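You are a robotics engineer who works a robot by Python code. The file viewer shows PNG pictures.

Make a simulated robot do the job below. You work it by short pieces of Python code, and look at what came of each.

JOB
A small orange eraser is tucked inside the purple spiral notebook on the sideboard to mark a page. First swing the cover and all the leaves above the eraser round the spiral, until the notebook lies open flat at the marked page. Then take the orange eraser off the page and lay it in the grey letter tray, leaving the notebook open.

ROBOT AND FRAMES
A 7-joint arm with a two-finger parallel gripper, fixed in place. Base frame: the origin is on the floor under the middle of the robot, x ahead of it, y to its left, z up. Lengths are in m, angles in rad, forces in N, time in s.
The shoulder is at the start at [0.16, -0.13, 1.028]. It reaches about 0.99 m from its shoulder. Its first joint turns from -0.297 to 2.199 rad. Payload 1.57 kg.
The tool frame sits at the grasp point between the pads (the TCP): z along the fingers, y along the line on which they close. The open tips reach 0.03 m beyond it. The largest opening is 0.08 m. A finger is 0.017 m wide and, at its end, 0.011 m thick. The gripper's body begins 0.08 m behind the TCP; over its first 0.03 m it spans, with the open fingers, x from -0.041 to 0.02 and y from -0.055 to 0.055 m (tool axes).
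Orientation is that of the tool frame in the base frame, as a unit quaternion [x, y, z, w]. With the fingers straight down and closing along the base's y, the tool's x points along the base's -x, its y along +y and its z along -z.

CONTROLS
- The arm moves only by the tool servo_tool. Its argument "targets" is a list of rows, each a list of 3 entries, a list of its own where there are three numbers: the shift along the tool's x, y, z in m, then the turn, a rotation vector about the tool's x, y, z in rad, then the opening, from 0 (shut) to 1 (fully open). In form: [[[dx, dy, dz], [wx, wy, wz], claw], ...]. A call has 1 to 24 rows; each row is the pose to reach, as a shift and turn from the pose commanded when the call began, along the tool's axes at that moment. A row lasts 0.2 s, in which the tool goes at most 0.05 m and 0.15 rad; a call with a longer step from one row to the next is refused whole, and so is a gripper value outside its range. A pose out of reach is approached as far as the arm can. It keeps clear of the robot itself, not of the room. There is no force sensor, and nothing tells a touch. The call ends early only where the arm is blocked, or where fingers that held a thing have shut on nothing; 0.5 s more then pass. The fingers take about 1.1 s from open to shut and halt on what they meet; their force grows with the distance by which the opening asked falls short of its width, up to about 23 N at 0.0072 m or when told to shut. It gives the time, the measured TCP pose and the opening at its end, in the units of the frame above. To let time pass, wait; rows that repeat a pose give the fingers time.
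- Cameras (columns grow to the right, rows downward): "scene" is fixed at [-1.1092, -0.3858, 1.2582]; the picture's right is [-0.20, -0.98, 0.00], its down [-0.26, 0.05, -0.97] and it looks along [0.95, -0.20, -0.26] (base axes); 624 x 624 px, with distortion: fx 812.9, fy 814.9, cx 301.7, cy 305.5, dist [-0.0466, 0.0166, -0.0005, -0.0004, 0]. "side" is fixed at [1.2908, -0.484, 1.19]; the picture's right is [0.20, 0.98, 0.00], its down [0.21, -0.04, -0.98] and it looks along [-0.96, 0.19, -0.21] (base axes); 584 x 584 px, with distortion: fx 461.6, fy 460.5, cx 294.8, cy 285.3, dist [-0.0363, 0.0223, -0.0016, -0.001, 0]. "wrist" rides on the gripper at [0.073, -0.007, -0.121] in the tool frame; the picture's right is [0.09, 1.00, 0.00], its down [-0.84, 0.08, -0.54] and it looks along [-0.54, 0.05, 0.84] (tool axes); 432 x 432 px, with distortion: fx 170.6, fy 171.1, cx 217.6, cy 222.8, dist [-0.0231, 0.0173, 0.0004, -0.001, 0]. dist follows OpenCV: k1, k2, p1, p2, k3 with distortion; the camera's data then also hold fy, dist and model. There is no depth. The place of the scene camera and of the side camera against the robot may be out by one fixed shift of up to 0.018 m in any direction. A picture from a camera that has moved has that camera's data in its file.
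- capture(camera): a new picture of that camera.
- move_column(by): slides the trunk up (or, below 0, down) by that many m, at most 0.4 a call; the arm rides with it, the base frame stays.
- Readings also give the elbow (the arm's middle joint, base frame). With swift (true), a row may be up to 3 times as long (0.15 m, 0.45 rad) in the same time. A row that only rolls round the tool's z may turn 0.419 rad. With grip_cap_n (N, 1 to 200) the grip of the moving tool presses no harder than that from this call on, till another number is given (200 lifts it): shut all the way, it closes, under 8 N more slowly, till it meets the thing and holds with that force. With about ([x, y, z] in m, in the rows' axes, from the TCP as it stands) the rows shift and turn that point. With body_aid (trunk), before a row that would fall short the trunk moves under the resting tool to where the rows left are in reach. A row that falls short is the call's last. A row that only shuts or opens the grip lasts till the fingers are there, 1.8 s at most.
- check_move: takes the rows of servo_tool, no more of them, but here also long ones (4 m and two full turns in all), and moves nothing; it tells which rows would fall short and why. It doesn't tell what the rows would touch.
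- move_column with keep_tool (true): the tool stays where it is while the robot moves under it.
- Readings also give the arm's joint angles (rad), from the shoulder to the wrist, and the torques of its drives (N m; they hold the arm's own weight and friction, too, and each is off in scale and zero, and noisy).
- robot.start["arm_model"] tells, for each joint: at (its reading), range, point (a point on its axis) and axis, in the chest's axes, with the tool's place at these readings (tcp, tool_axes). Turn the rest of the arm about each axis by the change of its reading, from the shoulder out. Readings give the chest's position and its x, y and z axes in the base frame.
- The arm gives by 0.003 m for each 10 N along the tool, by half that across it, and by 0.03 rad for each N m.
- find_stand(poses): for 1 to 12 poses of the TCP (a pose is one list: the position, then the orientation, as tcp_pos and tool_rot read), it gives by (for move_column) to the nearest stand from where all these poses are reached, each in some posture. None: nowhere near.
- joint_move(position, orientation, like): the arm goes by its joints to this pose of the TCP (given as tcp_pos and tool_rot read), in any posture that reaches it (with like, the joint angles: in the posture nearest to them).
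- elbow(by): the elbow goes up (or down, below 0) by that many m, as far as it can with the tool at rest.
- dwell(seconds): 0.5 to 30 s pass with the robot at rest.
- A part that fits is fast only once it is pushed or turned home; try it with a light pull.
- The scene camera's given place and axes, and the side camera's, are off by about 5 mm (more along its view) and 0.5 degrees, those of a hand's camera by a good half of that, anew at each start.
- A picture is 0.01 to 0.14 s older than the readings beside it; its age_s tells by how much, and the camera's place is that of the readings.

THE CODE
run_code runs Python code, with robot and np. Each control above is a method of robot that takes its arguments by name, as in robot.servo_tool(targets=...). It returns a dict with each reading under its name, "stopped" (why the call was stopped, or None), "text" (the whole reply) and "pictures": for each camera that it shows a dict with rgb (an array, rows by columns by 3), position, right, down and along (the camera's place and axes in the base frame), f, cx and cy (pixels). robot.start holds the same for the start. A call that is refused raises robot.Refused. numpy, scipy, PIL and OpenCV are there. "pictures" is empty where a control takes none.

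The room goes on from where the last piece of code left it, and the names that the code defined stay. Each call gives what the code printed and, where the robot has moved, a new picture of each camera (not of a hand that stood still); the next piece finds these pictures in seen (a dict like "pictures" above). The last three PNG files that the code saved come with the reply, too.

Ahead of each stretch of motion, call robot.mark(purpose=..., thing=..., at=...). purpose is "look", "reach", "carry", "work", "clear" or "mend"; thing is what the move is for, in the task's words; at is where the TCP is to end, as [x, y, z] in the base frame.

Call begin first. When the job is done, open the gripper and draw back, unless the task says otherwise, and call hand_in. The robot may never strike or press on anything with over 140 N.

Request:
begin()

```text
The code runs in /workdir/runs/start0.
time_s: 0.0
tcp_pos: [0.7087, -0.0349, 1.125]
tool_rot: [0.0, 1.0, -0.001, -0.001]
gripper_width: 0.0797
joint angles: [-0.171, 0.417, 0.002, 1.347, 0.0, 1.377, 0.171]
joint torques: [-0.48, -20.65, -0.56, -7.45, -0.18, -0.12, 0.04]
elbow: [0.3559, -0.096, 1.3817]
trunk travel left (down, up): [-0.603, 0.187]
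chest position: [0.1616, -0.0003, 1.028]
chest axes: [[1.0, 0.0004, -0.0005], [-0.0004, 1.0, -0.0003], [0.0005, 0.0003, 1.0]]
at 0 s; pictures: scene, wrist, side
```

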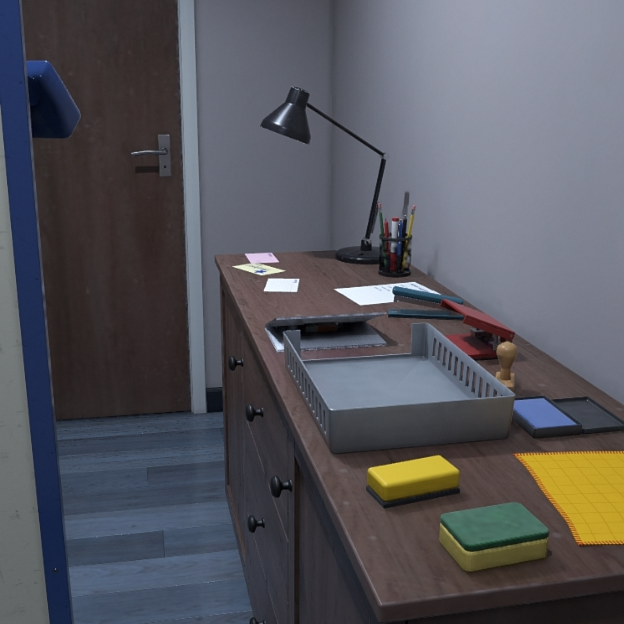

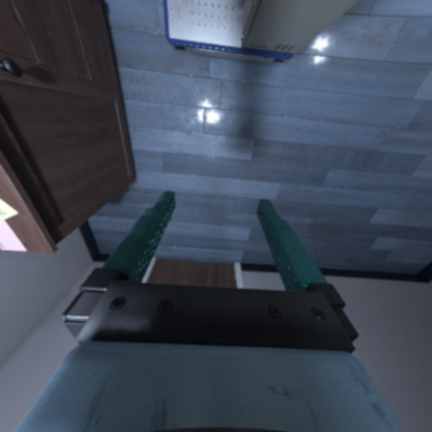

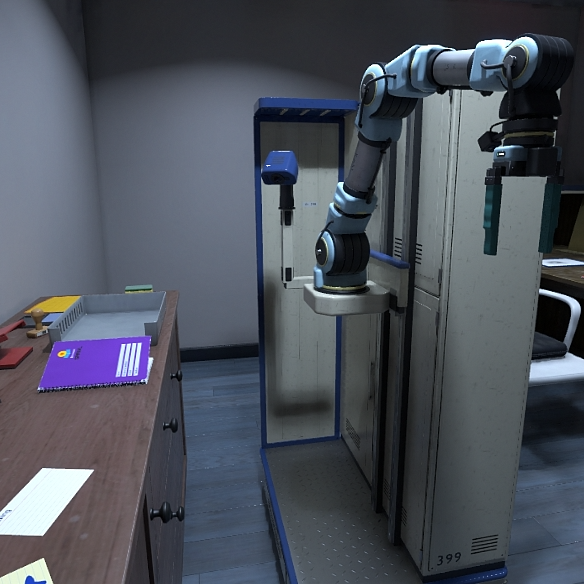

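```python
from PIL import Image
import cv2
S=robot.start
print(S.keys())
for k,v in S.items():
    if k not in('pictures','text'): print(k,v)
for c,p in S['pictures'].items():
    print(c,{k:v for k,v in p.items() if k!='rgb'})
def crop(p,box,s,name):
    im=Image.fromarray(p['rgb']).crop(box); im=im.resize((int(im.width*s),int(im.height*s)),Image.BICUBIC); im.save(name)
crop(S['pictures']['scene'],(250,290,450,390),6,'a.png')
crop(S['pictures']['side'],(20,280,190,410),7,'b.png')
```

```text
dict_keys(['stopped', 'text', 'time_s', 'tcp_pos', 'tool_rot', 'gripper_width', 'joint angles', 'joint torques', 'elbow', 'trunk travel left (down, up)', 'chest position', 'chest axes', 'pictures', 'arm_model'])
stopped None
time_s 0.0
tcp_pos [0.7087, -0.0349, 1.125]
tool_rot [0.0, 1.0, -0.001, -0.001]
gripper_width 0.0797
joint angles [-0.171, 0.417, 0.002, 1.347, 0.0, 1.377, 0.171]
joint torques [-0.48, -20.65, -0.56, -7.45, -0.18, -0.12, 0.04]
elbow [0.3559, -0.096, 1.3817]
trunk travel left (down, up) [-0.603, 0.187]
chest position [0.1616, -0.0003, 1.028]
chest axes [[1.0, 0.0004, -0.0005], [-0.0004, 1.0, -0.0003], [0.0005, 0.0003, 1.0]]
arm_model {'at': [-0.17017, 0.41661, 0.00122, 1.34722, -0.00087, 1.37776, 0.17122], 'range': [[-0.2618, 2.16421], [-0.31416, 2.70526], [-2.56563, 2.56563], [0.03491, 2.56563], [-2.86234, 2.86234], [-2.00713, 2.00713], [-3.00197, 3.00197]], 'point': [[-0.0005, -0.1303, -0.0996], [-0.0006, -0.1303, 0.0004], [0.0476, -0.122, 0.111], [0.195, -0.0967, 0.3531], [0.3129, -0.0763, 0.3696], [0.5479, -0.0356, 0.3232], [0.5479, -0.0357, 0.2532]], 'axis': [[0.0005, 0.0003, -1.0], [-0.1694, 0.9856, 0.0002], [0.3982, 0.0683, 0.9147], [-0.1704, 0.9854, 0.0007], [0.9672, 0.1674, -0.1912], [-0.1706, 0.9853, -0.0002], [0.0007, -0.0001, -1.0]], 'slides': [False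, False, False, False, False, False, False], 'tcp': [0.548, -0.0357, 0.0982], 'tool_axes': [[-1.0, -0.0002, -0.0007], [-0.0002, 1.0, -0.0001], [0.0007, -0.0001, -1.0]]}
scene {'position': array([-1.1092, -0.3858,  1.2582]), 'right': array([-0.2024, -0.9793,  0.    ]), 'down': array([-0.256 ,  0.0529, -0.9652]), 'along': array([ 0.9452, -0.1953, -0.2614]), 'f': 812.9, 'cx': 301.7, 'cy': 305.5, 'fy': 814.9, 'dist': array([-0.0466,  0.0166, -0.0005, -0.0004,  0.    ]), 'model': 'radial', 'age_s': 0.11}
wrist {'position': array([ 0.6384, -0.0409,  1.2462]), 'right': array([-0.093 ,  0.9957, -0.0016]), 'down': array([0.8369, 0.079 , 0.5417]), 'along': array([ 0.5394,  0.0491, -0.8406]), 'f': 170.6, 'cx': 217.6, 'cy': 222.8, 'fy': 171.1, 'dist': array([-0.0231,  0.0173,  0.0004, -0.001 ,  0.    ]), 'model': 'radial', 'age_s': 0.031}
side {'position': array([ 1.2908, -0.484 ,  1.19  ]), 'right': array([0.1983, 0.9801, 0.    ]), 'down': array([ 0.2074, -0.042 , -0.9774]), 'along': array([-0.9579,  0.1938, -0.2116]), 'f': 461.6, 'cx': 294.8, 'cy': 285.3, 'fy': 460.5, 'dist': array([-0.0363,  0.0223, -0.0016, -0.001 ,  0.    ]), 'model': 'radial', 'age_s': 0.085}
at 0 s; pictures: a.png, b.png
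```

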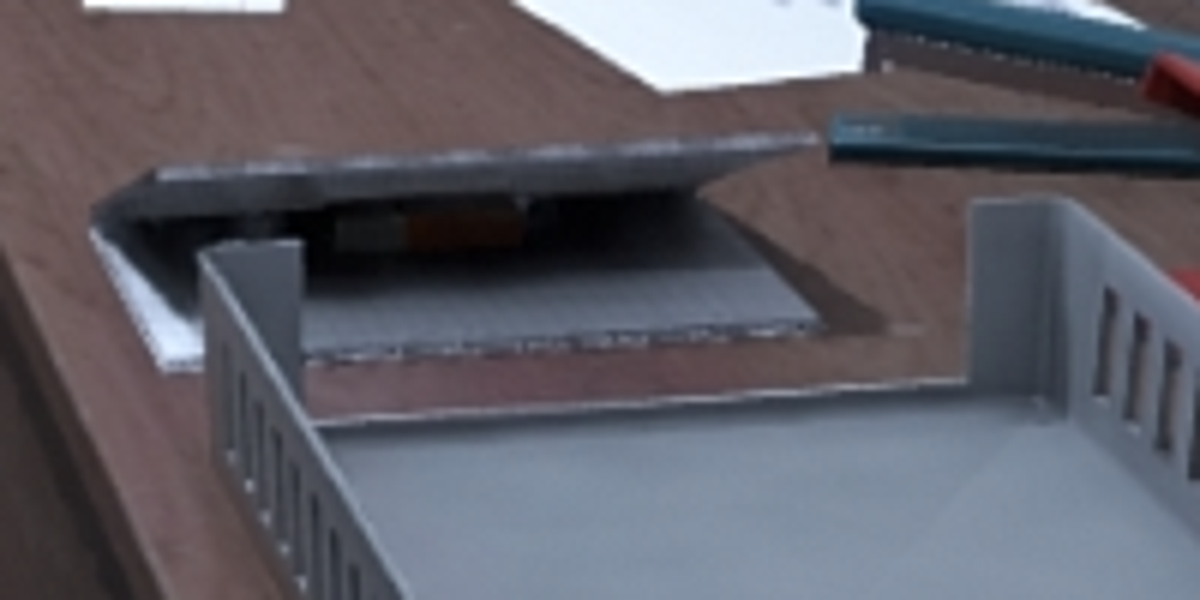

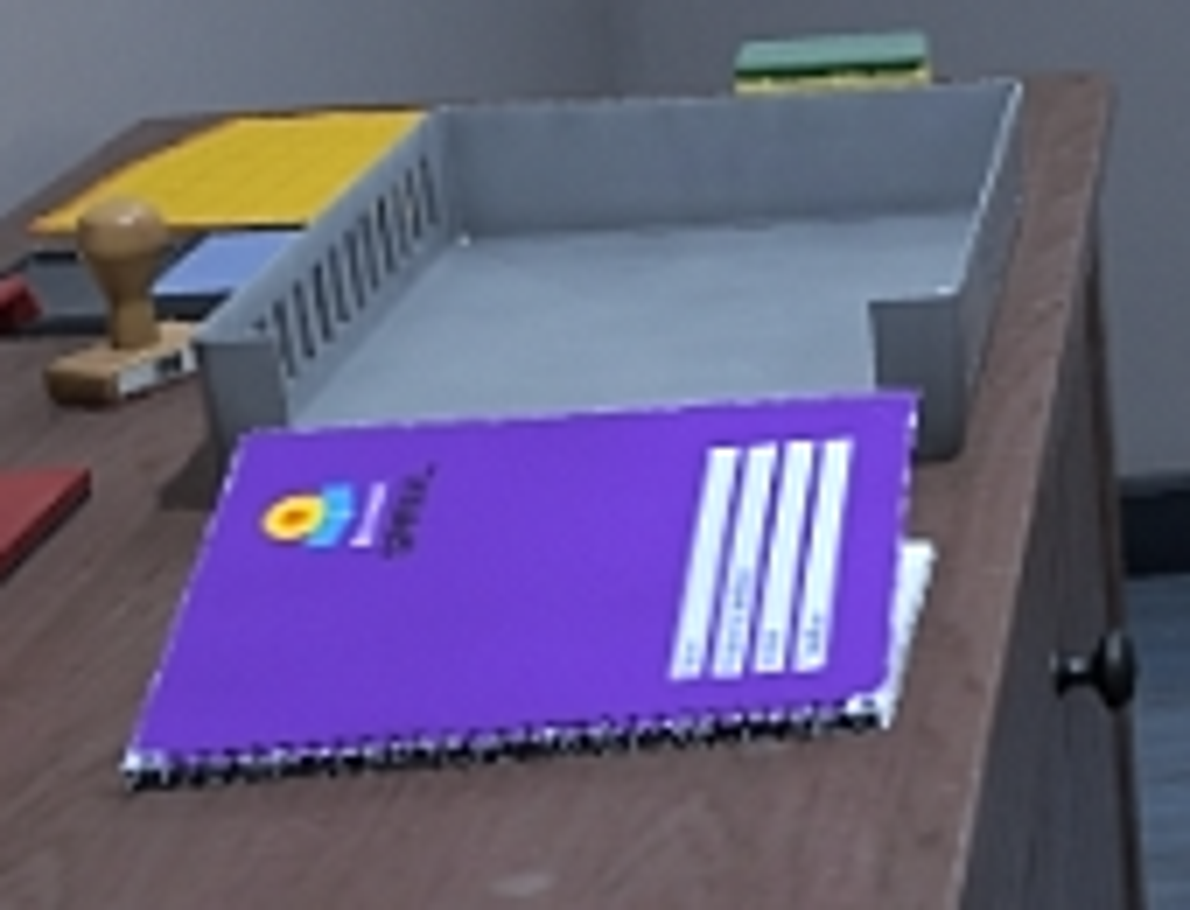

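```python
np.set_printoptions(precision=4,suppress=True,linewidth=160)
def Kof(p): return np.array([[p['f'],0,p['cx']],[0,p['fy'],p['cy']],[0,0,1.]])
def ray(p,uv):
    x=cv2.undistortPoints(np.array([[uv]],float),Kof(p),np.array(p['dist']))[0,0]
    d=np.array(p['right'])*x[0]+np.array(p['down'])*x[1]+np.array(p['along'])
    return np.array(p['position']),d/np.linalg.norm(d)
def proj(p,P):
    P=np.atleast_2d(np.array(P,float))-np.array(p['position'])
    C=np.stack([P@np.array(p['right']),P@np.array(p['down']),P@np.array(p['along'])],1)
    return cv2.projectPoints(C,np.zeros(3),np.zeros(3),Kof(p),np.array(p['dist']))[0][:,0]
def tri(*rs):
    A=np.zeros((3,3));b=np.zeros(3)
    for o,d in rs:
        M=np.eye(3)-np.outer(d,d);A+=M;b+=M@o
    X=np.linalg.solve(A,b)
    return X,np.array([(X-o)-d*((X-o)@d) for o,d in rs])
def onz(p,uv,z):
    o,d=ray(p,uv);return o+d*(z-o[2])/d[2]
sc=S['pictures']['scene'];sd=S['pictures']['side']
a=lambda X,Y:(250+(X+.5)/6-.5,290+(Y+.5)/6-.5)
b=lambda X,Y:(20+(X+.5)/7-.5,280+(Y+.5)/7-.5)
pairs={'cover+y':(a(157,172),b(918,395)),'cover-y':(a(818,135),b(243,432)),'low+y':(a(163,362),b(932,543)),
'sp+y':(a(92,225),b(885,720)),'sp-y':(a(700,190),b(127,770)),
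'trayf+y':(a(203,255),b(955,292)),'trayf-y':(a(1062,198),b(200,340)),'trayfi+':(a(302,242),b(870,301)),'trayfi-':(a(970,202),b(278,338)),
'trayr+y':((331,410),b(1018,84)),'trayr-y':((514,396),b(440,108)),'corner':((381,609),b(1112,72))}
for k,(u,v) in pairs.items():
    X,r=tri(ray(sc,u),ray(sd,v));print(k,X,r[0])
crop(sc,(200,230,624,624),3,'a.png')
crop(sd,(0,260,292,584),3.5,'b.png')
```

```text
cover+y [ 0.249  -0.6133  0.859 ] [ 0.0002  0.0063 -0.003 ]
cover-y [ 0.2443 -0.8169  0.859 ] [ 0.0001  0.0039 -0.0041]
low+y [ 0.2397 -0.6132  0.8039] [ 0.0002  0.0062 -0.0025]
sp+y [ 0.3823 -0.6141  0.8037] [ 0.0003  0.0071 -0.0028]
sp-y [ 0.375  -0.8177  0.804 ] [ 0.0001  0.005  -0.0045]
trayf+y [ 0.1491 -0.6094  0.864 ] [ 0.0002  0.0057 -0.0027]
trayf-y [ 0.1477 -0.8581  0.8632] [ 0.0001  0.0046 -0.0054]
trayfi+ [ 0.1536 -0.6379  0.8642] [ 0.0002  0.0058 -0.0032]
trayfi- [ 0.1513 -0.8321  0.863 ] [ 0.0001  0.0045 -0.0049]
trayr+y [-0.1867 -0.6096  0.8633] [ 0.0001  0.0044 -0.0022]
trayr-y [-0.1926 -0.8565  0.8632] [ 0.      0.0028 -0.0033]
corner [-0.4979 -0.5831  0.7975] [ 0.0001  0.003  -0.0012]
at 0 s; pictures: a.png, b.png
```

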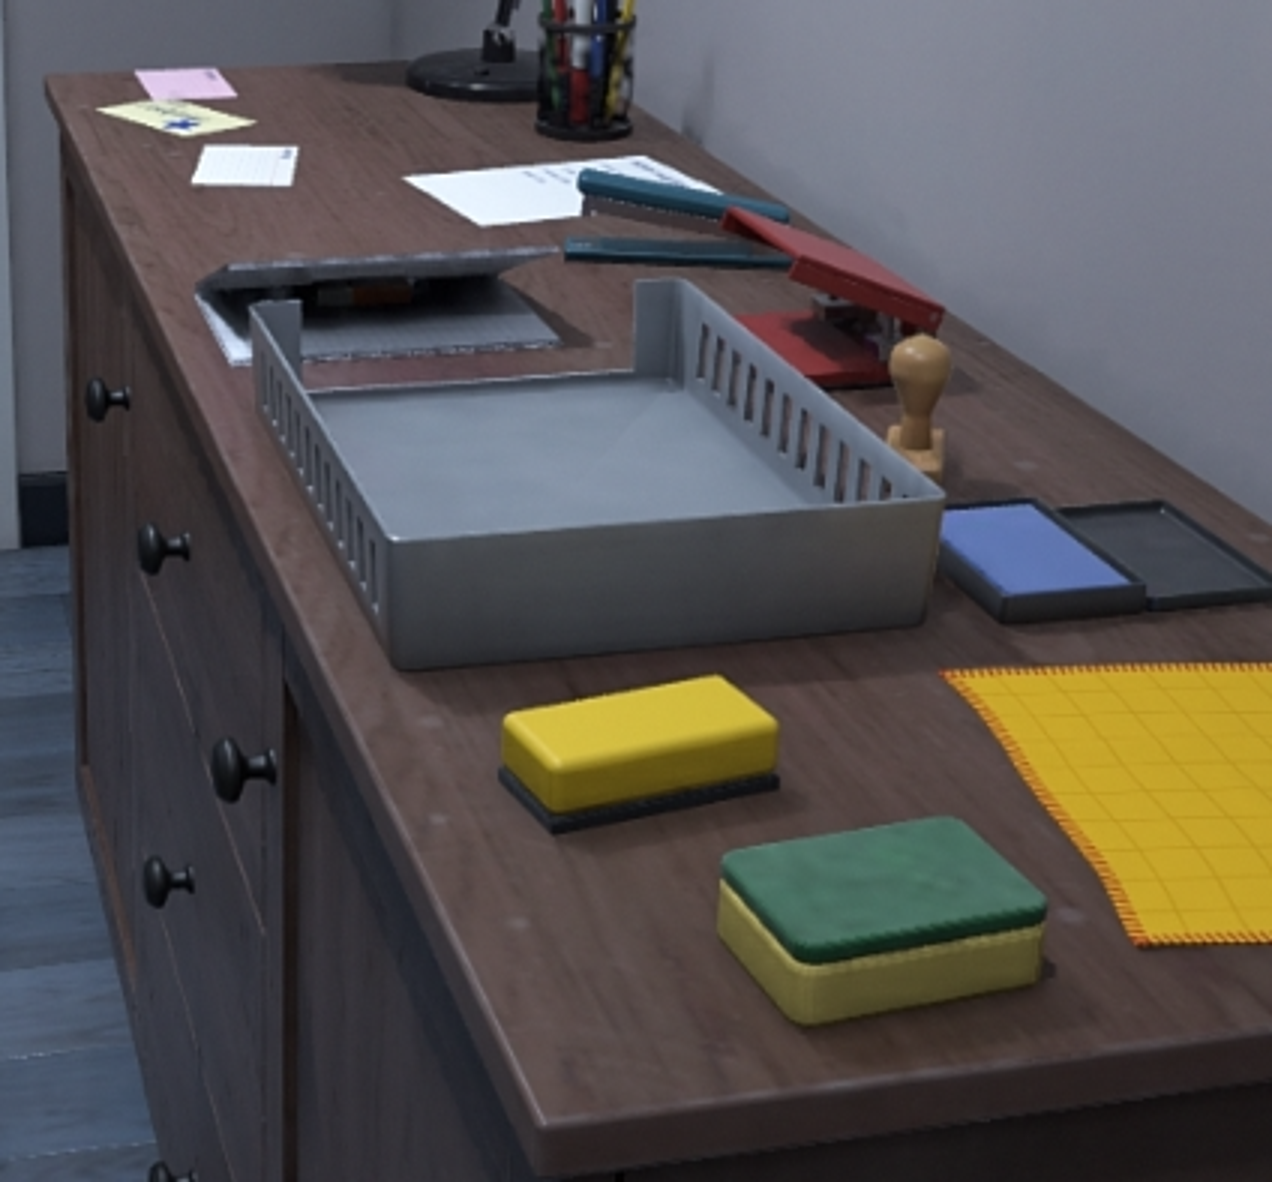

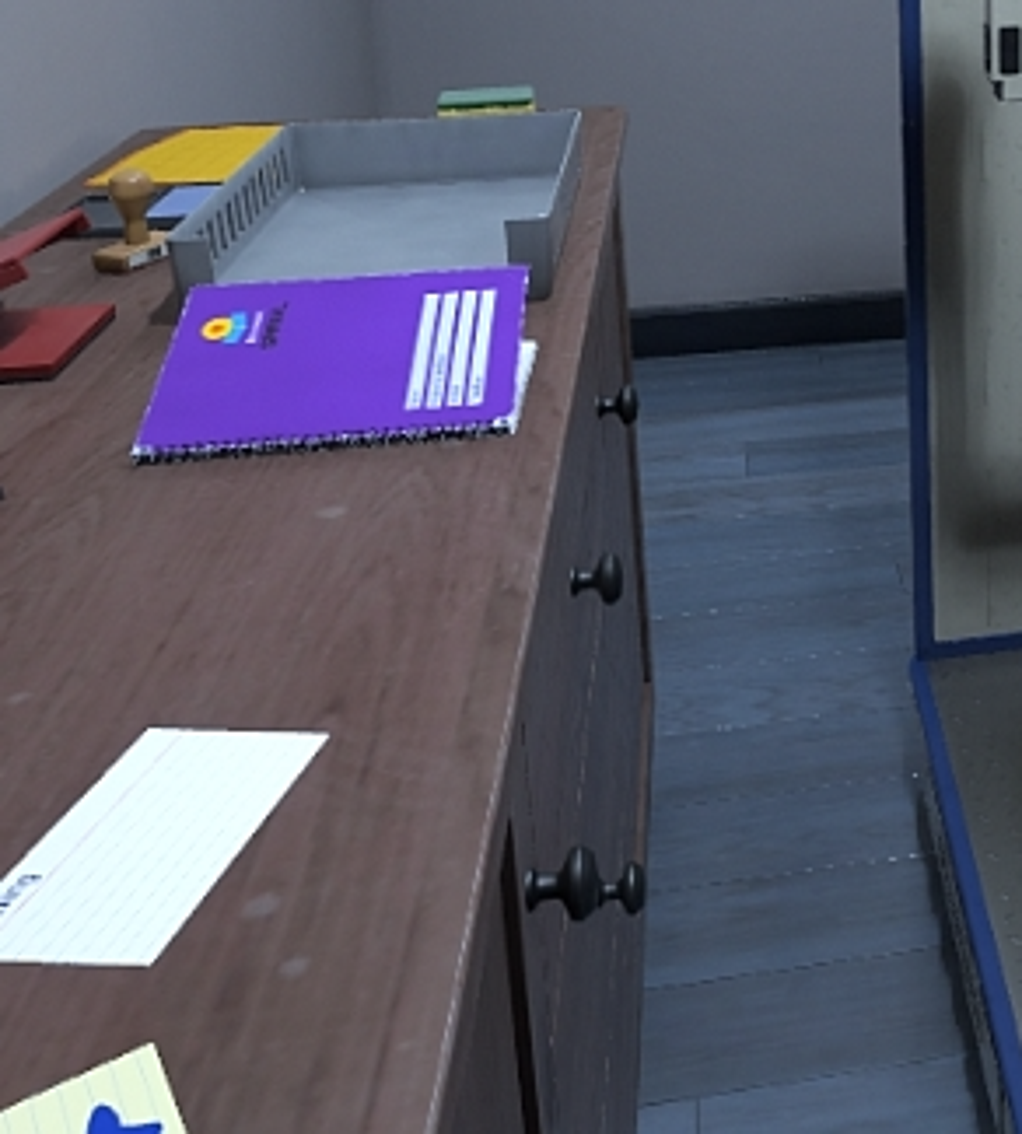

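```python
from scipy.spatial.transform import Rotation as Rot, Slerp
from PIL import ImageDraw
def crop2(p,box,s,name,pts=None,gamma=1.0,lines=None):
    arr=p['rgb']
    if gamma!=1: arr=(255*(arr/255.)**gamma).astype(np.uint8)
    im=Image.fromarray(arr).crop(box); im=im.resize((int(im.width*s),int(im.height*s)),Image.BICUBIC)
    d=ImageDraw.Draw(im)
    f=lambda u:((u[0]-box[0]+.5)*s-.5,(u[1]-box[1]+.5)*s-.5)
    if pts is not None:
        for u in proj(p,pts):
            X,Y=f(u); d.ellipse((X-3,Y-3,X+3,Y+3),outline=(255,0,0))
    if lines is not None:
        for A,B in lines:
            d.line([f(u) for u in proj(p,np.linspace(A,B,12))],fill=(0,255,0))
    im.save(name)
p0=np.array(S['tcp_pos']);R0=Rot.from_quat(S['tool_rot'])
def tips(p,R,w): return np.array([p+R.apply([sx*.0085,sy*(w/2+t),.03]) for sx in(-1,1) for sy in(-1,1) for t in(0,.011)])
crop2(sd,(464,100,584,270),7,'a.png',tips(p0,R0,.0797),0.6)
crop2(S['pictures']['wrist'],(60,150,370,360),4,'b.png',tips(p0,R0,.0797),0.7)
crop2(sc,(258,305,398,355),10,'c.png',None,0.5)
AM=S['arm_model']
def fk(q,chest=np.array(S['chest position'])):
    T=np.eye(4);pts=[]
    for i in range(7):
        ax=np.array(AM['axis'][i]);pt=np.array(AM['point'][i])
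        pts.append((T@np.r_[pt,1])[:3]+chest)
        R=Rot.from_rotvec(ax/np.linalg.norm(ax)*(q[i]-AM['at'][i])).as_matrix()
        M=np.eye(4);M[:3,:3]=R;M[:3,3]=pt-R@pt;T=T@M
    return (T@np.r_[AM['tcp'],1])[:3]+chest,Rot.from_matrix(T[:3,:3]@np.array(AM['tool_axes']).T),np.array(pts)
H=np.array([0.38,-0.613,0.803])
def swing_pose(th,r=0.12,tilt=np.radians(15),back=0.,H=H,yaw=0.):
    u=np.array([-np.cos(th),0,np.sin(th)])
    z=np.array([0,-1.,0]);x=-u;y=np.cross(z,x)
    Y=Rot.from_rotvec([0,0,yaw])
    R=Y*Rot.from_rotvec([tilt,0,0])*Rot.from_matrix(np.c_[x,y,z])
    return H+Y.apply(r*u)-back*R.apply([0,0,1]),R
from scipy.optimize import least_squares
rng=np.array(AM['range'])
def ik(p,R,q0,chest=np.array(S['chest position'])):
    def f(q):
        P,RR,_=fk(q,chest);return np.r_[(P-p)*10,(RR.inv()*R).as_rotvec()*2,0.01*(q-q0),0.01*q[2]]
    s=least_squares(f,np.clip(q0,rng[:,0]+1e-3,rng[:,1]-1e-3),bounds=(rng[:,0],rng[:,1]));return s.x,np.abs(s.fun[:6]).max()
for tilt in(0,15,25):
    print('tilt',tilt)
    q=np.array([1.2,1,0,2,0,-1.3,0]);P=[]
    for th,bk in[(22,.07),(22,0),(60,0),(90,0),(130,0),(168,0),(168,.05)]:
        p,R=swing_pose(np.radians(th),tilt=np.radians(tilt),back=bk);q,e=ik(p,R,q);print(th,p,R.apply([0,0,1]),q,round(e,3));P.append([*p,*R.as_quat()])
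    try: print(robot.find_stand(poses=[[float(v) for v in x] for x in P])['text'])
    except Exception as e: print(e)
```

```text
tilt 0
22 [ 0.2687 -0.543   0.848 ] [ 0. -1.  0.] [ 0.9295  1.1488 -0.0889  2.5656  0.697  -2.0071  1.6069] 0.05
22 [ 0.2687 -0.613   0.848 ] [ 0. -1.  0.] [ 1.0091  1.0582 -0.1562  2.4547  0.498  -1.8317  1.479 ] 0.0
60 [ 0.32   -0.613   0.9069] [ 0. -1. -0.] [ 0.8303  0.8624 -0.1949  2.4731  0.6067 -1.6379  0.7491] 0.0
90 [ 0.38  -0.613  0.923] [ 0. -1.  0.] [ 0.7053  0.8081 -0.1746  2.3905  0.738  -1.5223  0.1256] 0.0
130 [ 0.4571 -0.613   0.8949] [ 0. -1. -0.] [ 0.5672  0.9039 -0.1668  2.2061  0.8991 -1.4447 -0.6474] 0.0
168 [ 0.4974 -0.613   0.8279] [ 0. -1. -0.] [ 0.4976  1.0923 -0.1754  2.0313  0.9889 -1.4275 -1.2969] 0.0
168 [ 0.4974 -0.563   0.8279] [ 0. -1. -0.] [ 0.4658  1.0763 -0.0941  2.1149  1.0562 -1.5222 -1.2798] 0.0
by: 0.1
tilt 15
22 [ 0.2687 -0.5454  0.8661] [ 0.     -0.9659 -0.2588] [ 0.5261  0.9759 -0.4521  2.5656  0.7029 -1.3388  1.6775] 0.237
22 [ 0.2687 -0.613   0.848 ] [ 0.     -0.9659 -0.2588] [ 0.786   0.9211 -0.4086  2.5163  0.3969 -1.3928  1.5949] 0.0
60 [ 0.32   -0.613   0.9069] [ 0.     -0.9659 -0.2588] [ 0.6533  0.7091 -0.414   2.5036  0.5121 -1.1927  0.7757] 0.0
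90 [ 0.38  -0.613  0.923] [ 0.     -0.9659 -0.2588] [ 0.5711  0.6575 -0.3486  2.4111  0.6944 -1.0947  0.0991] 0.0
130 [ 0.4571 -0.613   0.8949] [ 0.     -0.9659 -0.2588] [ 0.4688  0.7686 -0.3032  2.237   0.894  -1.0472 -0.6894] 0.0
168 [ 0.4974 -0.613   0.8279] [ 0.     -0.9659 -0.2588] [ 0.4292  0.9621 -0.2778  2.0884  0.978  -1.0601 -1.3234] 0.0
168 [ 0.4974 -0.5647  0.8409] [ 0.     -0.9659 -0.2588] [ 0.42    0.8968 -0.1731  2.1868  1.0426 -1.1598 -1.3497] 0.0
by: 0.1
tilt 25
22 [ 0.2687 -0.5496  0.8775] [ 0.     -0.9063 -0.4226] [ 0.659   0.6686 -0.4048  2.5656  0.5699 -0.9904  1.3969] 0.275
22 [ 0.2687 -0.613   0.848 ] [ 0.     -0.9063 -0.4226] [ 0.9233  0.7588 -0.2984  2.518   0.3131 -1.1658  1.4386] 0.0
60 [ 0.32   -0.613   0.9069] [ 0.     -0.9063 -0.4226] [ 0.76    0.5703 -0.3266  2.4854  0.4856 -0.9537  0.6364] 0.0
90 [ 0.38  -0.613  0.923] [ 0.     -0.9063 -0.4226] [ 0.6451  0.5451 -0.2959  2.3892  0.7058 -0.8638 -0.0328] 0.0
130 [ 0.4571 -0.613   0.8949] [ 0.     -0.9063 -0.4226] [ 0.5169  0.6736 -0.2804  2.2251  0.916  -0.8342 -0.8065] 0.0
168 [ 0.4974 -0.613   0.8279] [-0.     -0.9063 -0.4226] [ 0.4642  0.8719 -0.2711  2.095   0.9745 -0.8553 -1.4065] 0.0
168 [ 0.4974 -0.5677  0.8491] [-0.     -0.9063 -0.4226] [ 0.458   0.7826 -0.1728  2.1952  1.049  -0.9416 -1.4574] 0.0
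by: -0.3
at 0 s; pictures: scene, wrist, side, a.png, b.png, c.png
```

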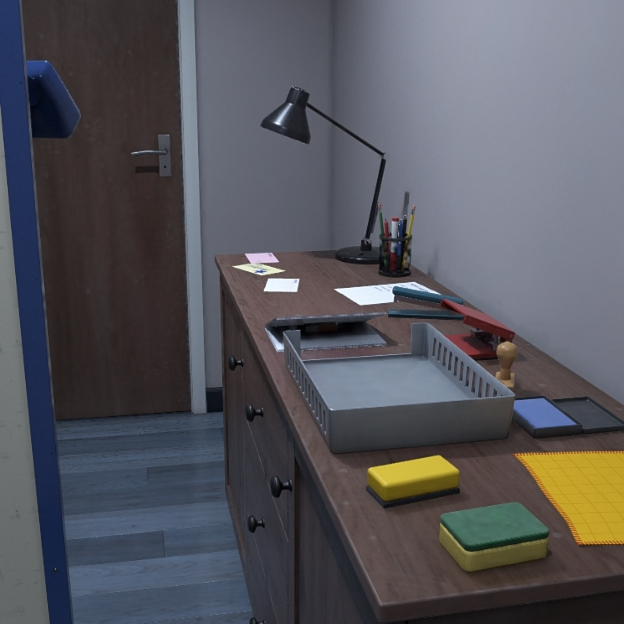

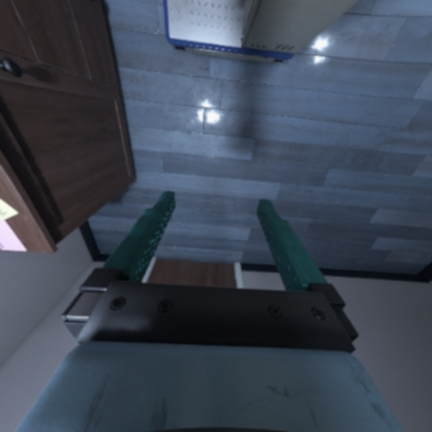

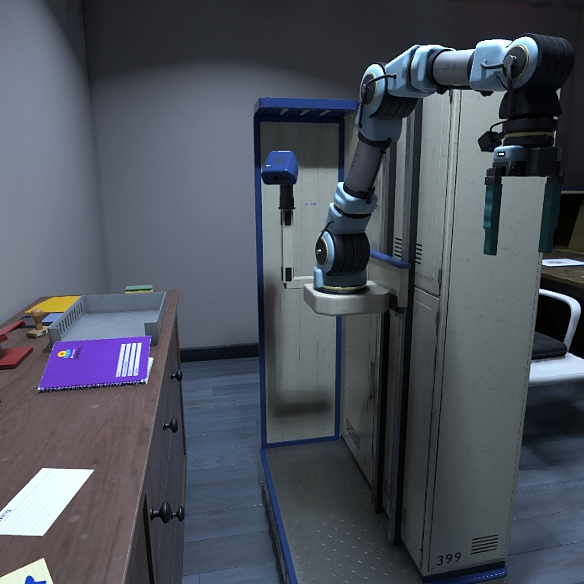

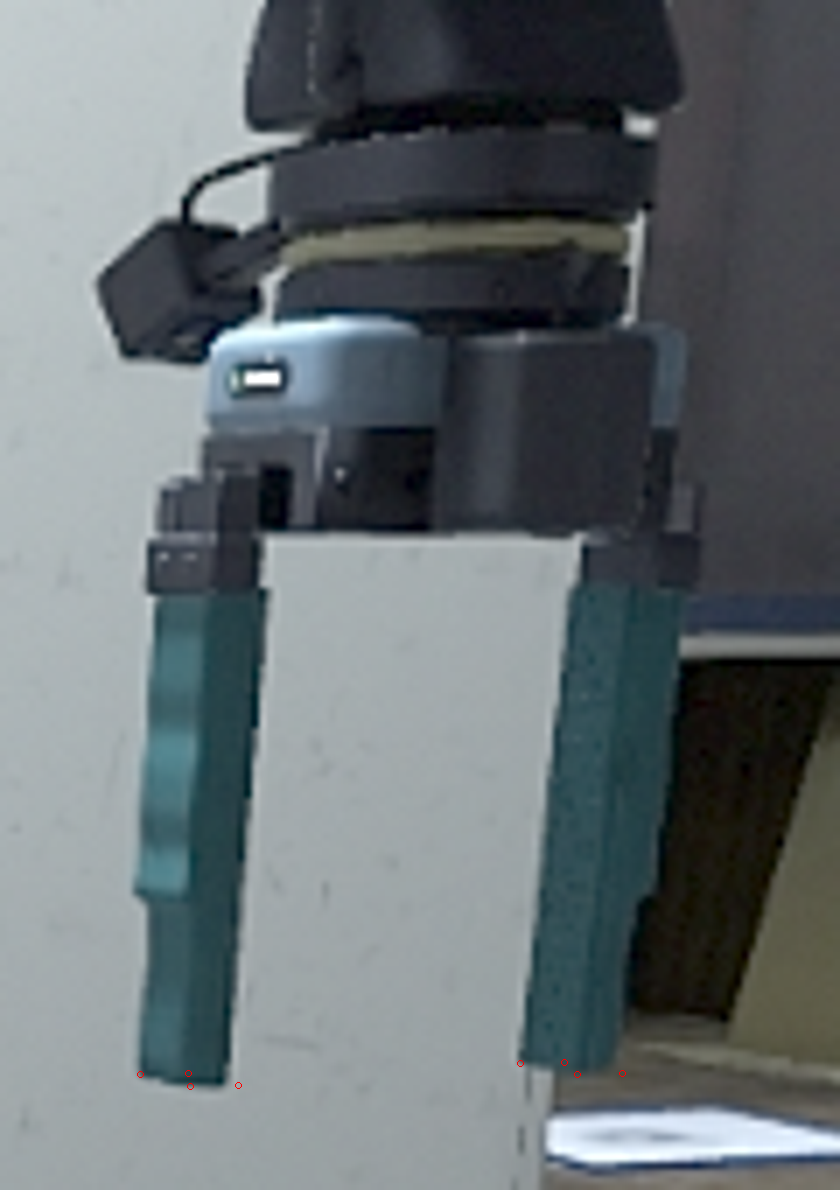

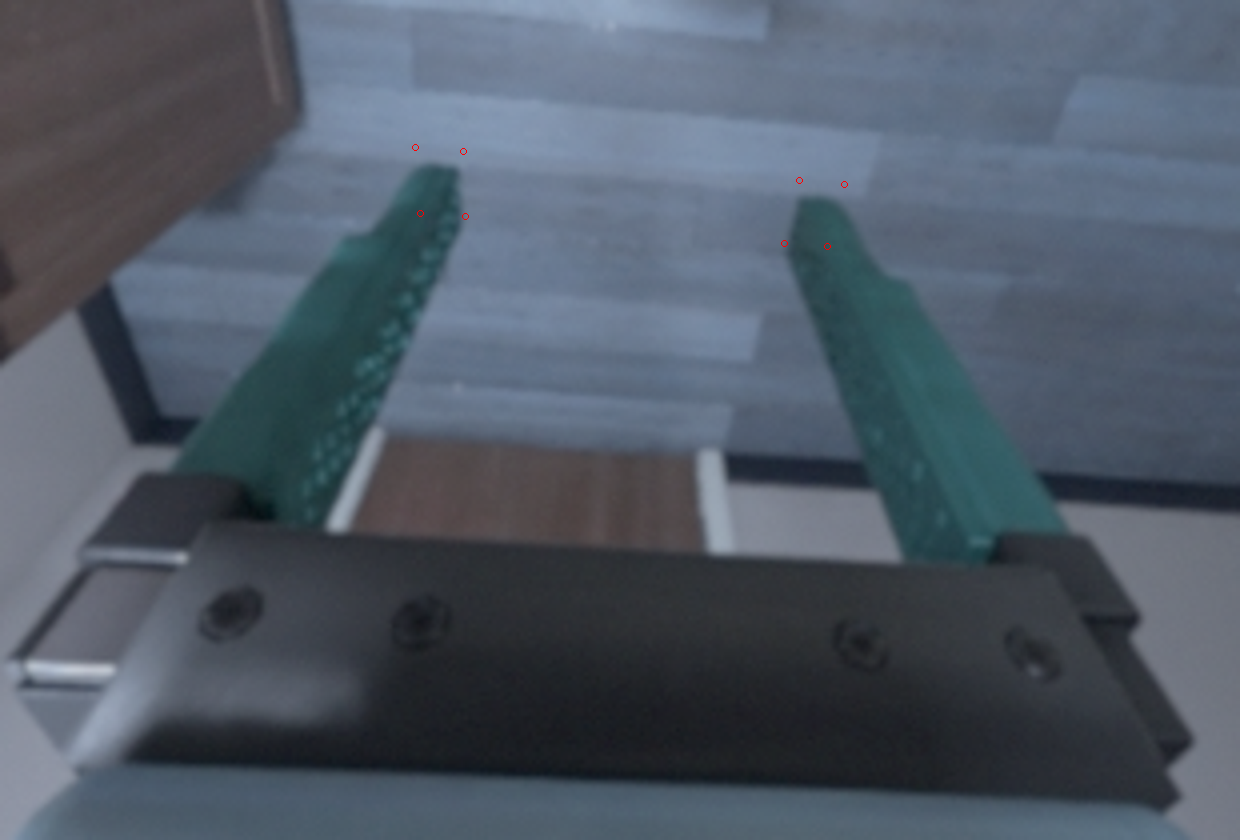

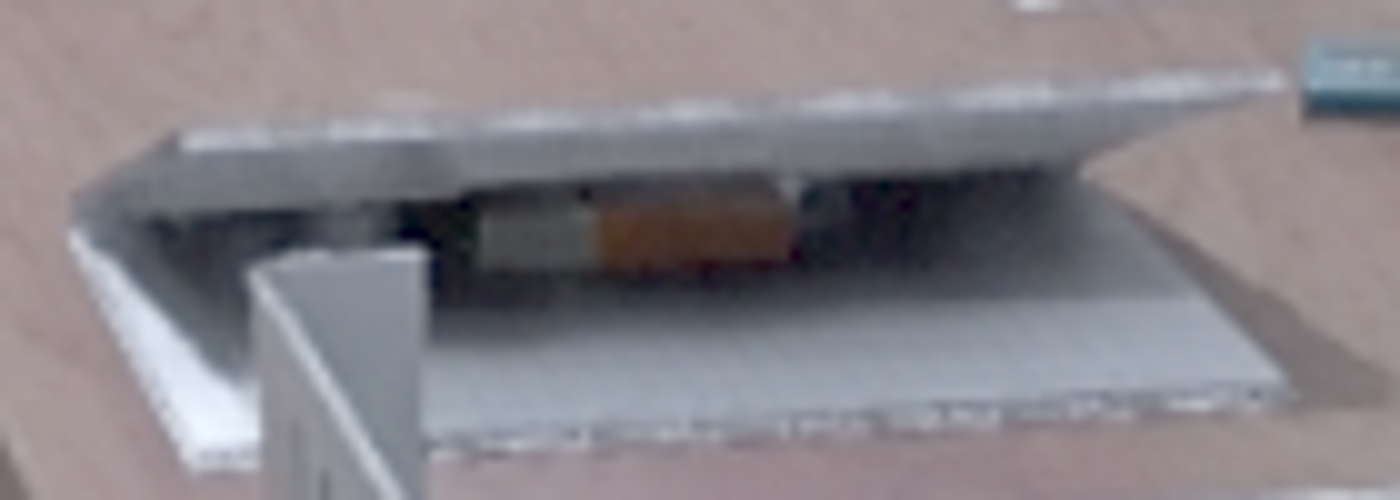

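```python
H=np.array([0.380,-0.617,0.805])
ch=np.array(S['chest position'])+[0,0,0.13]
th0=np.radians(22)
nvec=lambda th:np.array([np.sin(th),0,np.cos(th)])
for tl,bk in[(15,0),(15,.06),(18,.07),(20,.075)]:
    pA,RA=swing_pose(th0,tilt=np.radians(tl),back=bk,H=H);pA=pA+0.008*nvec(th0)
    qA,e=ik(pA,RA,np.array([1.0,1.2,0,2.3,0.3,-1.6,1.4]),ch);print(tl,bk,pA,qA,e)
pA,RA=swing_pose(th0,tilt=np.radians(18),back=.07,H=H);pA=pA+0.008*nvec(th0)
qA,e=ik(pA,RA,np.array([1.0,1.2,0,2.3,0.3,-1.6,1.4]),ch)
qS,e=ik(p0,R0,np.array(S['joint angles']),ch);print(qS,e)
print('rot',(R0.inv()*RA).magnitude())
prev=None
for s in np.linspace(0,1,25):
    P,R,pts=fk(qS+(qA-qS)*s,ch)
    if prev is not None: print(round(s,2),P,R.apply([0,0,1]),round(np.linalg.norm(P-prev[0]),3),round((prev[1].inv()*R).magnitude(),3),pts[5])
    prev=(P,R)
print('slerp')
q=qS;sl=Slerp([0,1],Rot.concatenate([R0,RA]))
for s in np.linspace(0,1,21):
    P=p0+(pA-p0)*s
    q,e=ik(P,sl(s),q,ch);print(round(s,2),P,sl(s).apply([0,0,1]),q,round(e,3))
```

```text
15 0 [ 0.2717 -0.617   0.8574] [ 1.1173  1.2204 -0.0565  2.3156  0.4043 -1.6488  1.3943] 4.225453678398266e-06
15 0.06 [ 0.2717 -0.559   0.8729] [ 1.0681  1.2316 -0.0164  2.4634  0.4873 -1.7927  1.4585] 1.2129184982478464e-05
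18 0.07 [ 0.2717 -0.5504  0.879 ] [ 1.0636  1.1869 -0.0118  2.5078  0.48   -1.7423  1.4547] 1.0973669383185225e-05
20 0.075 [ 0.2717 -0.5465  0.883 ] [ 1.0628  1.1538 -0.0104  2.5322  0.4717 -1.7012  1.4486] 9.737336384985085e-06
[-0.1734  0.4997  0.0005  1.5913 -0.0023  1.0536  0.1749] 3.0075829478705478e-05
rot 2.832558930821454
0.04 [ 0.7228 -0.0586  1.0969] [ 0.0453  0.0201 -0.9988] 0.039 0.128 [ 0.7127 -0.063   1.3217]
0.08 [ 0.7343 -0.0843  1.07  ] [ 0.095   0.0343 -0.9949] 0.039 0.13 [ 0.713  -0.0919  1.2938]
0.12 [ 0.7431 -0.1118  1.0441] [ 0.1462  0.0398 -0.9885] 0.039 0.132 [ 0.7103 -0.1207  1.2665]
0.17 [ 0.7489 -0.141   1.0195] [ 0.1976  0.0359 -0.9796] 0.039 0.134 [ 0.7045 -0.149   1.2399]
0.21 [ 0.7516 -0.1716  0.9961] [ 0.248   0.0223 -0.9685] 0.039 0.135 [ 0.6959 -0.1766  1.214 ]
0.25 [ 0.751  -0.2034  0.974 ] [ 0.296  -0.001  -0.9552] 0.039 0.136 [ 0.6844 -0.2031  1.189 ]
0.29 [ 0.7469 -0.236   0.9534] [ 0.3401 -0.0338 -0.9398] 0.039 0.137 [ 0.6704 -0.2284  1.1649]
0.33 [ 0.7392 -0.2691  0.9342] [ 0.379  -0.0756 -0.9223] 0.039 0.137 [ 0.654  -0.2521  1.1417]
0.38 [ 0.7278 -0.3023  0.9166] [ 0.4114 -0.1257 -0.9027] 0.039 0.137 [ 0.6353 -0.274   1.1197]
0.42 [ 0.7128 -0.3351  0.9005] [ 0.4362 -0.1829 -0.8811] 0.039 0.136 [ 0.6148 -0.2939  1.0988]
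0.46 [ 0.6942 -0.3671  0.8862] [ 0.4524 -0.246  -0.8572] 0.04 0.135 [ 0.5925 -0.3118  1.0791]
0.5 [ 0.6721 -0.3979  0.8737] [ 0.4595 -0.3135 -0.831 ] 0.04 0.133 [ 0.5688 -0.3273  1.0607]
0.54 [ 0.6467 -0.4269  0.863 ] [ 0.4571 -0.3838 -0.8024] 0.04 0.132 [ 0.5439 -0.3406  1.0436]
0.58 [ 0.6182 -0.4538  0.8543] [ 0.4451 -0.4553 -0.7711] 0.04 0.129 [ 0.5182 -0.3514  1.0278]
0.62 [ 0.5872 -0.4782  0.8475] [ 0.4239 -0.5262 -0.7371] 0.04 0.127 [ 0.4919 -0.3598  1.0134]
0.67 [ 0.5539 -0.4996  0.8428] [ 0.3941 -0.5952 -0.7003] 0.04 0.124 [ 0.4653 -0.3657  1.0004]
0.71 [ 0.5188 -0.5179  0.8402] [ 0.3567 -0.6607 -0.6605] 0.04 0.12 [ 0.4386 -0.3693  0.9889]
0.75 [ 0.4825 -0.5328  0.8397] [ 0.3128 -0.7215 -0.6178] 0.039 0.116 [ 0.4123 -0.3705  0.9788]
0.79 [ 0.4457 -0.5442  0.8414] [ 0.2638 -0.7765 -0.5722] 0.039 0.112 [ 0.3864 -0.3695  0.9701]
0.83 [ 0.4087 -0.5521  0.8451] [ 0.2114 -0.8252 -0.5238] 0.038 0.108 [ 0.3612 -0.3664  0.963 ]
0.88 [ 0.3723 -0.5565  0.8508] [ 0.1572 -0.867  -0.4729] 0.037 0.103 [ 0.337  -0.3614  0.9572]
0.92 [ 0.337  -0.5575  0.8584] [ 0.1028 -0.9018 -0.4198] 0.036 0.098 [ 0.3139 -0.3546  0.9529]
0.96 [ 0.3033 -0.5554  0.8679] [ 0.0499 -0.9297 -0.365 ] 0.035 0.092 [ 0.2922 -0.3462  0.95  ]
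1.0 [ 0.2717 -0.5504  0.879 ] [ 0.     -0.9511 -0.309 ] 0.034 0.087 [ 0.2718 -0.3364  0.9486]
slerp
0.0 [ 0.7087 -0.0349  1.125 ] [-0.002 -0.002 -1.   ] [-0.1735  0.4997  0.0003  1.5913 -0.0022  1.0536  0.1749] 0.0
0.05 [ 0.6869 -0.0607  1.1127] [ 0.0794 -0.0226 -0.9966] [-0.17    0.4183 -0.0301  1.7673 -0.028   0.8815  0.2738] 0.0
0.1 [ 0.665  -0.0865  1.1004] [ 0.1574 -0.0521 -0.9862] [-0.1659  0.3497 -0.0574  1.926  -0.0765  0.7171  0.3955] 0.0
0.15 [ 0.6432 -0.1122  1.0881] [ 0.2305 -0.0901 -0.9689] [-0.1662  0.2936 -0.0892  2.0709 -0.1582  0.5594  0.5519] 0.0
0.2 [ 0.6213 -0.138   1.0758] [ 0.297  -0.1356 -0.9452] [-0.1836  0.251  -0.1407  2.204  -0.2978  0.4091  0.7689] 0.0
0.25 [ 0.5995 -0.1638  1.0635] [ 0.3558 -0.1878 -0.9155] [-0.2549  0.226  -0.2531  2.3264 -0.5509  0.2693  1.1045] 0.0
0.3 [ 0.5776 -0.1896  1.0512] [ 0.4056 -0.2458 -0.8804] [-0.2618  0.2155 -0.2971  2.4382 -1.2258  0.191   1.8625] 0.001
0.35 [ 0.5558 -0.2153  1.0389] [ 0.4454 -0.3082 -0.8406] [-0.0196  0.2144 -0.0776  2.5397 -1.9497  0.2938  2.6625] 0.0
0.4 [ 0.5339 -0.2411  1.0266] [ 0.4745 -0.3738 -0.7969] [-0.145   0.2558 -0.2593  2.5656 -2.1127  0.3262  2.9308] 0.102
0.45 [ 0.5121 -0.2669  1.0143] [ 0.4923 -0.4414 -0.7502] [-0.0234  0.3004 -0.1728  2.5656 -2.0812  0.4085  3.002 ] 0.232
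0.5 [ 0.4902 -0.2927  1.002 ] [ 0.4983 -0.5096 -0.7014] [ 0.4311  0.3719  0.2825  2.5656 -2.0023  0.6307  3.002 ] 0.346
0.55 [ 0.4684 -0.3184  0.9897] [ 0.4926 -0.577  -0.6515] [ 0.9346  0.6034  0.8173  2.5656 -1.9762  1.0332  3.002 ] 0.451
0.6 [ 0.4465 -0.3442  0.9774] [ 0.4751 -0.6423 -0.6015] [ 1.2055  1.0069  1.1148  2.5656 -2.0617  1.5601  3.002 ] 0.521
0.65 [ 0.4247 -0.37    0.9651] [ 0.4463 -0.7041 -0.5523] [ 1.3395  1.3898  1.196   2.5656 -2.2971  2.0071  2.9699] 0.53
0.7 [ 0.4028 -0.3958  0.9528] [ 0.4067 -0.7613 -0.5051] [ 1.45    1.4337  1.1072  2.5656 -2.4812  2.0071  3.002 ] 0.526
0.75 [ 0.381  -0.4215  0.9405] [ 0.3571 -0.8126 -0.4606] [ 1.5961  1.5139  0.9999  2.5656 -2.7696  2.0071  3.002 ] 0.466
0.8 [ 0.3591 -0.4473  0.9282] [ 0.2985 -0.8571 -0.4199] [ 1.7254  1.5638  0.9928  2.5656 -2.8623  2.0071  3.002 ] 0.372
0.85 [ 0.3373 -0.4731  0.9159] [ 0.2321 -0.8938 -0.3837] [ 1.8429  1.6014  1.0344  2.5656 -2.8623  2.0071  3.002 ] 0.388
0.9 [ 0.3154 -0.4989  0.9036] [ 0.1593 -0.922  -0.3528] [ 1.9579  1.6434  1.0799  2.5656 -2.8623  2.0071  3.002 ] 0.473
0.95 [ 0.2936 -0.5246  0.8913] [ 0.0814 -0.9413 -0.3277] [ 2.1018  1.6637  1.1201  2.5656 -2.8623  1.9255  3.002 ] 0.538
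1.0 [ 0.2717 -0.5504  0.879 ] [ 0.     -0.9511 -0.309 ] [ 2.1642  1.7118  1.1542  2.511  -2.8623  1.9254  3.002 ] 0.598
at 0 s; pictures: none, as the robot has not moved
```

```python
cmd={'p':p0.copy(),'R':R0}
def rows_for(poses):
    Ri=cmd['R'].inv()
    return [[[float(v) for v in Ri.apply(p-cmd['p'])],[float(v) for v in (Ri*R).as_rotvec()],float(np.clip(w/0.08,0,1))] for p,R,w in poses]
def steps(poses):
    pr=[(cmd['p'],cmd['R'],0)]+list(poses)
    return max(np.linalg.norm(a[0]-b[0]) for a,b in zip(pr,pr[1:])),max((a[1].inv()*b[1]).magnitude() for a,b in zip(pr,pr[1:]))
def go(poses,**k):
    r=robot.servo_tool(targets=rows_for(poses),**k)
    e=np.array(r['tcp_pos'])-poses[-1][0];er=(Rot.from_quat(r['tool_rot'])*poses[-1][1].inv()).as_rotvec()
    print(r['text']);print('err',e,er)
    if r['stopped'] is None and np.linalg.norm(e)<0.004 and np.linalg.norm(er)<0.02: cmd['p'],cmd['R']=poses[-1][0].copy(),poses[-1][1]
    else: cmd['p'],cmd['R']=np.array(r['tcp_pos']),Rot.from_quat(r['tool_rot']);print('RESYNC')
    return r
path=[]
for s in np.linspace(0,1,25)[1:]:
    P,R,_=fk(qS+(qA-qS)*s,ch)
    P[2]=pA[2]+(p0[2]-pA[2])*(1-s)**2.2
    path.append((P,R,0.08+(0.04-0.08)*min(1,max(0,(s-.4)/.4))))
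path[-1]=(pA,RA,0.04)
print(steps(path))
robot.mark(purpose='reach',thing='cover and leaves above the eraser',at=[float(v) for v in pA])
r=robot.move_column(by=0.13,keep_tool=True);print(r['text'])
cmd['p'],cmd['R']=np.array(r['tcp_pos']),Rot.from_quat(r['tool_rot'])
c=robot.check_move(targets=rows_for(path));print({k:v for k,v in c.items() if k!='pictures'})
```

```text
(np.float64(0.0401708451500263), 0.136773766234756)
time_s: 2.7
tcp_pos: [0.7087, -0.0353, 1.1248]
tool_rot: [0.0, 1.0, -0.002, -0.002]
gripper_width: 0.0797
joint angles: [-0.169, 0.497, 0.002, 1.587, -0.002, 1.058, 0.171]
joint torques: [-0.36, -22.09, -0.56, -7.32, -0.06, -0.04, 0.0]
elbow: [0.3819, -0.094, 1.4911]
trunk travel left (down, up): [-0.733, 0.057]
chest position: [0.1624, -0.0, 1.1564]
chest axes: [[1.0, 0.0, -0.0006], [0.0, 1.0, -0.0003], [0.0006, 0.0003, 1.0]]
{'stopped': None, 'text': 'every row is in reach', 'every row is in reach': ''}
at 3 s; pictures: scene, wrist, side
```

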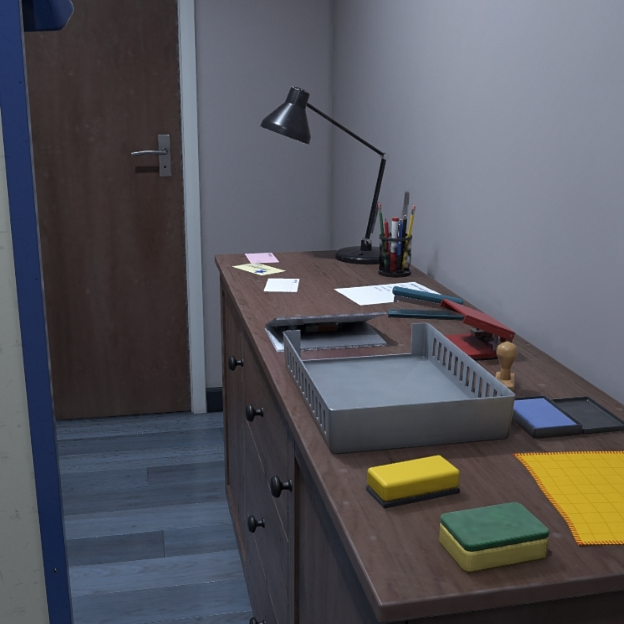

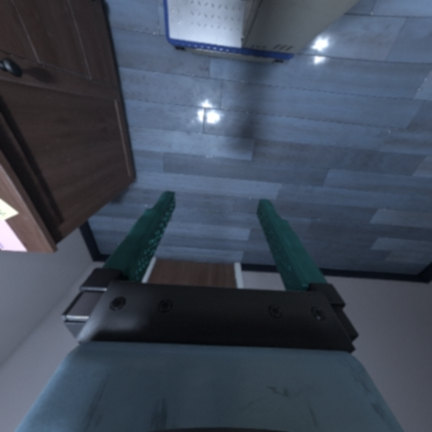

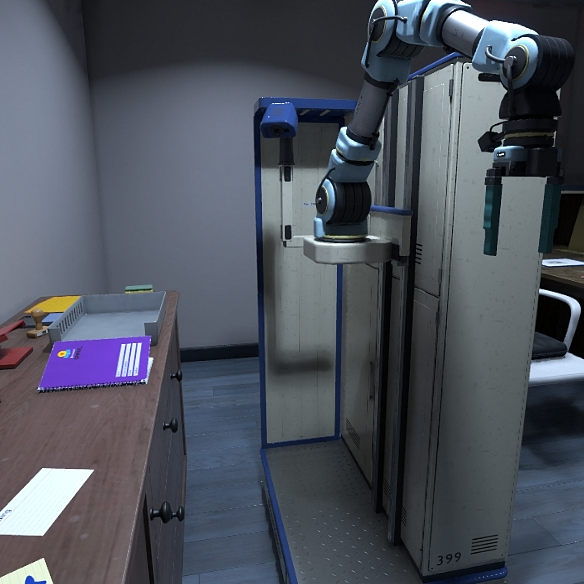

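```python
r=go(path)
def pics():
    return {c:robot.capture(camera=c)['pictures'][c] for c in('scene','side','wrist')}
V1=pics();r1=r
pp,RR=np.array(r['tcp_pos']),Rot.from_quat(r['tool_rot'])
NB=np.array([[.247,-.617,.859],[.242,-.82,.859],[.237,-.617,.804],[.382,-.617,.804],[.376,-.82,.804]])
T=tips(pp,RR,r['gripper_width'])
crop2(V1['wrist'],(90,80,350,320),4.5,'a.png',np.r_[T,NB],0.7)
crop2(V1['scene'],(190,265,400,375),6,'b.png',T,0.7)
crop2(V1['side'],(110,285,230,400),9,'c.png',T,0.7)
```

```text
time_s: 7.8
tcp_pos: [0.2748, -0.5511, 0.8728]
tool_rot: [0.796, 0.155, -0.108, 0.575]
gripper_width: 0.0415
joint angles: [0.972, 1.199, -0.082, 2.494, 0.504, -1.689, 1.534]
joint torques: [-1.63, -20.49, -0.59, 2.04, 0.41, -0.9, 0.01]
elbow: [0.3743, -0.4549, 1.269]
joints allow a turn about the tool's z of: [2.793, -5.934]
trunk travel left (down, up): [-0.733, 0.057]
chest position: [0.1597, -0.0003, 1.1575]
chest axes: [[1.0, 0.0001, -0.0003], [-0.0001, 1.0, 0.0004], [0.0003, -0.0004, 1.0]]
err [ 0.0031 -0.0007 -0.0062] [ 0.0067 -0.0057  0.0048]
RESYNC
at 8 s; pictures: scene, wrist, side, a.png, b.png, c.png
```

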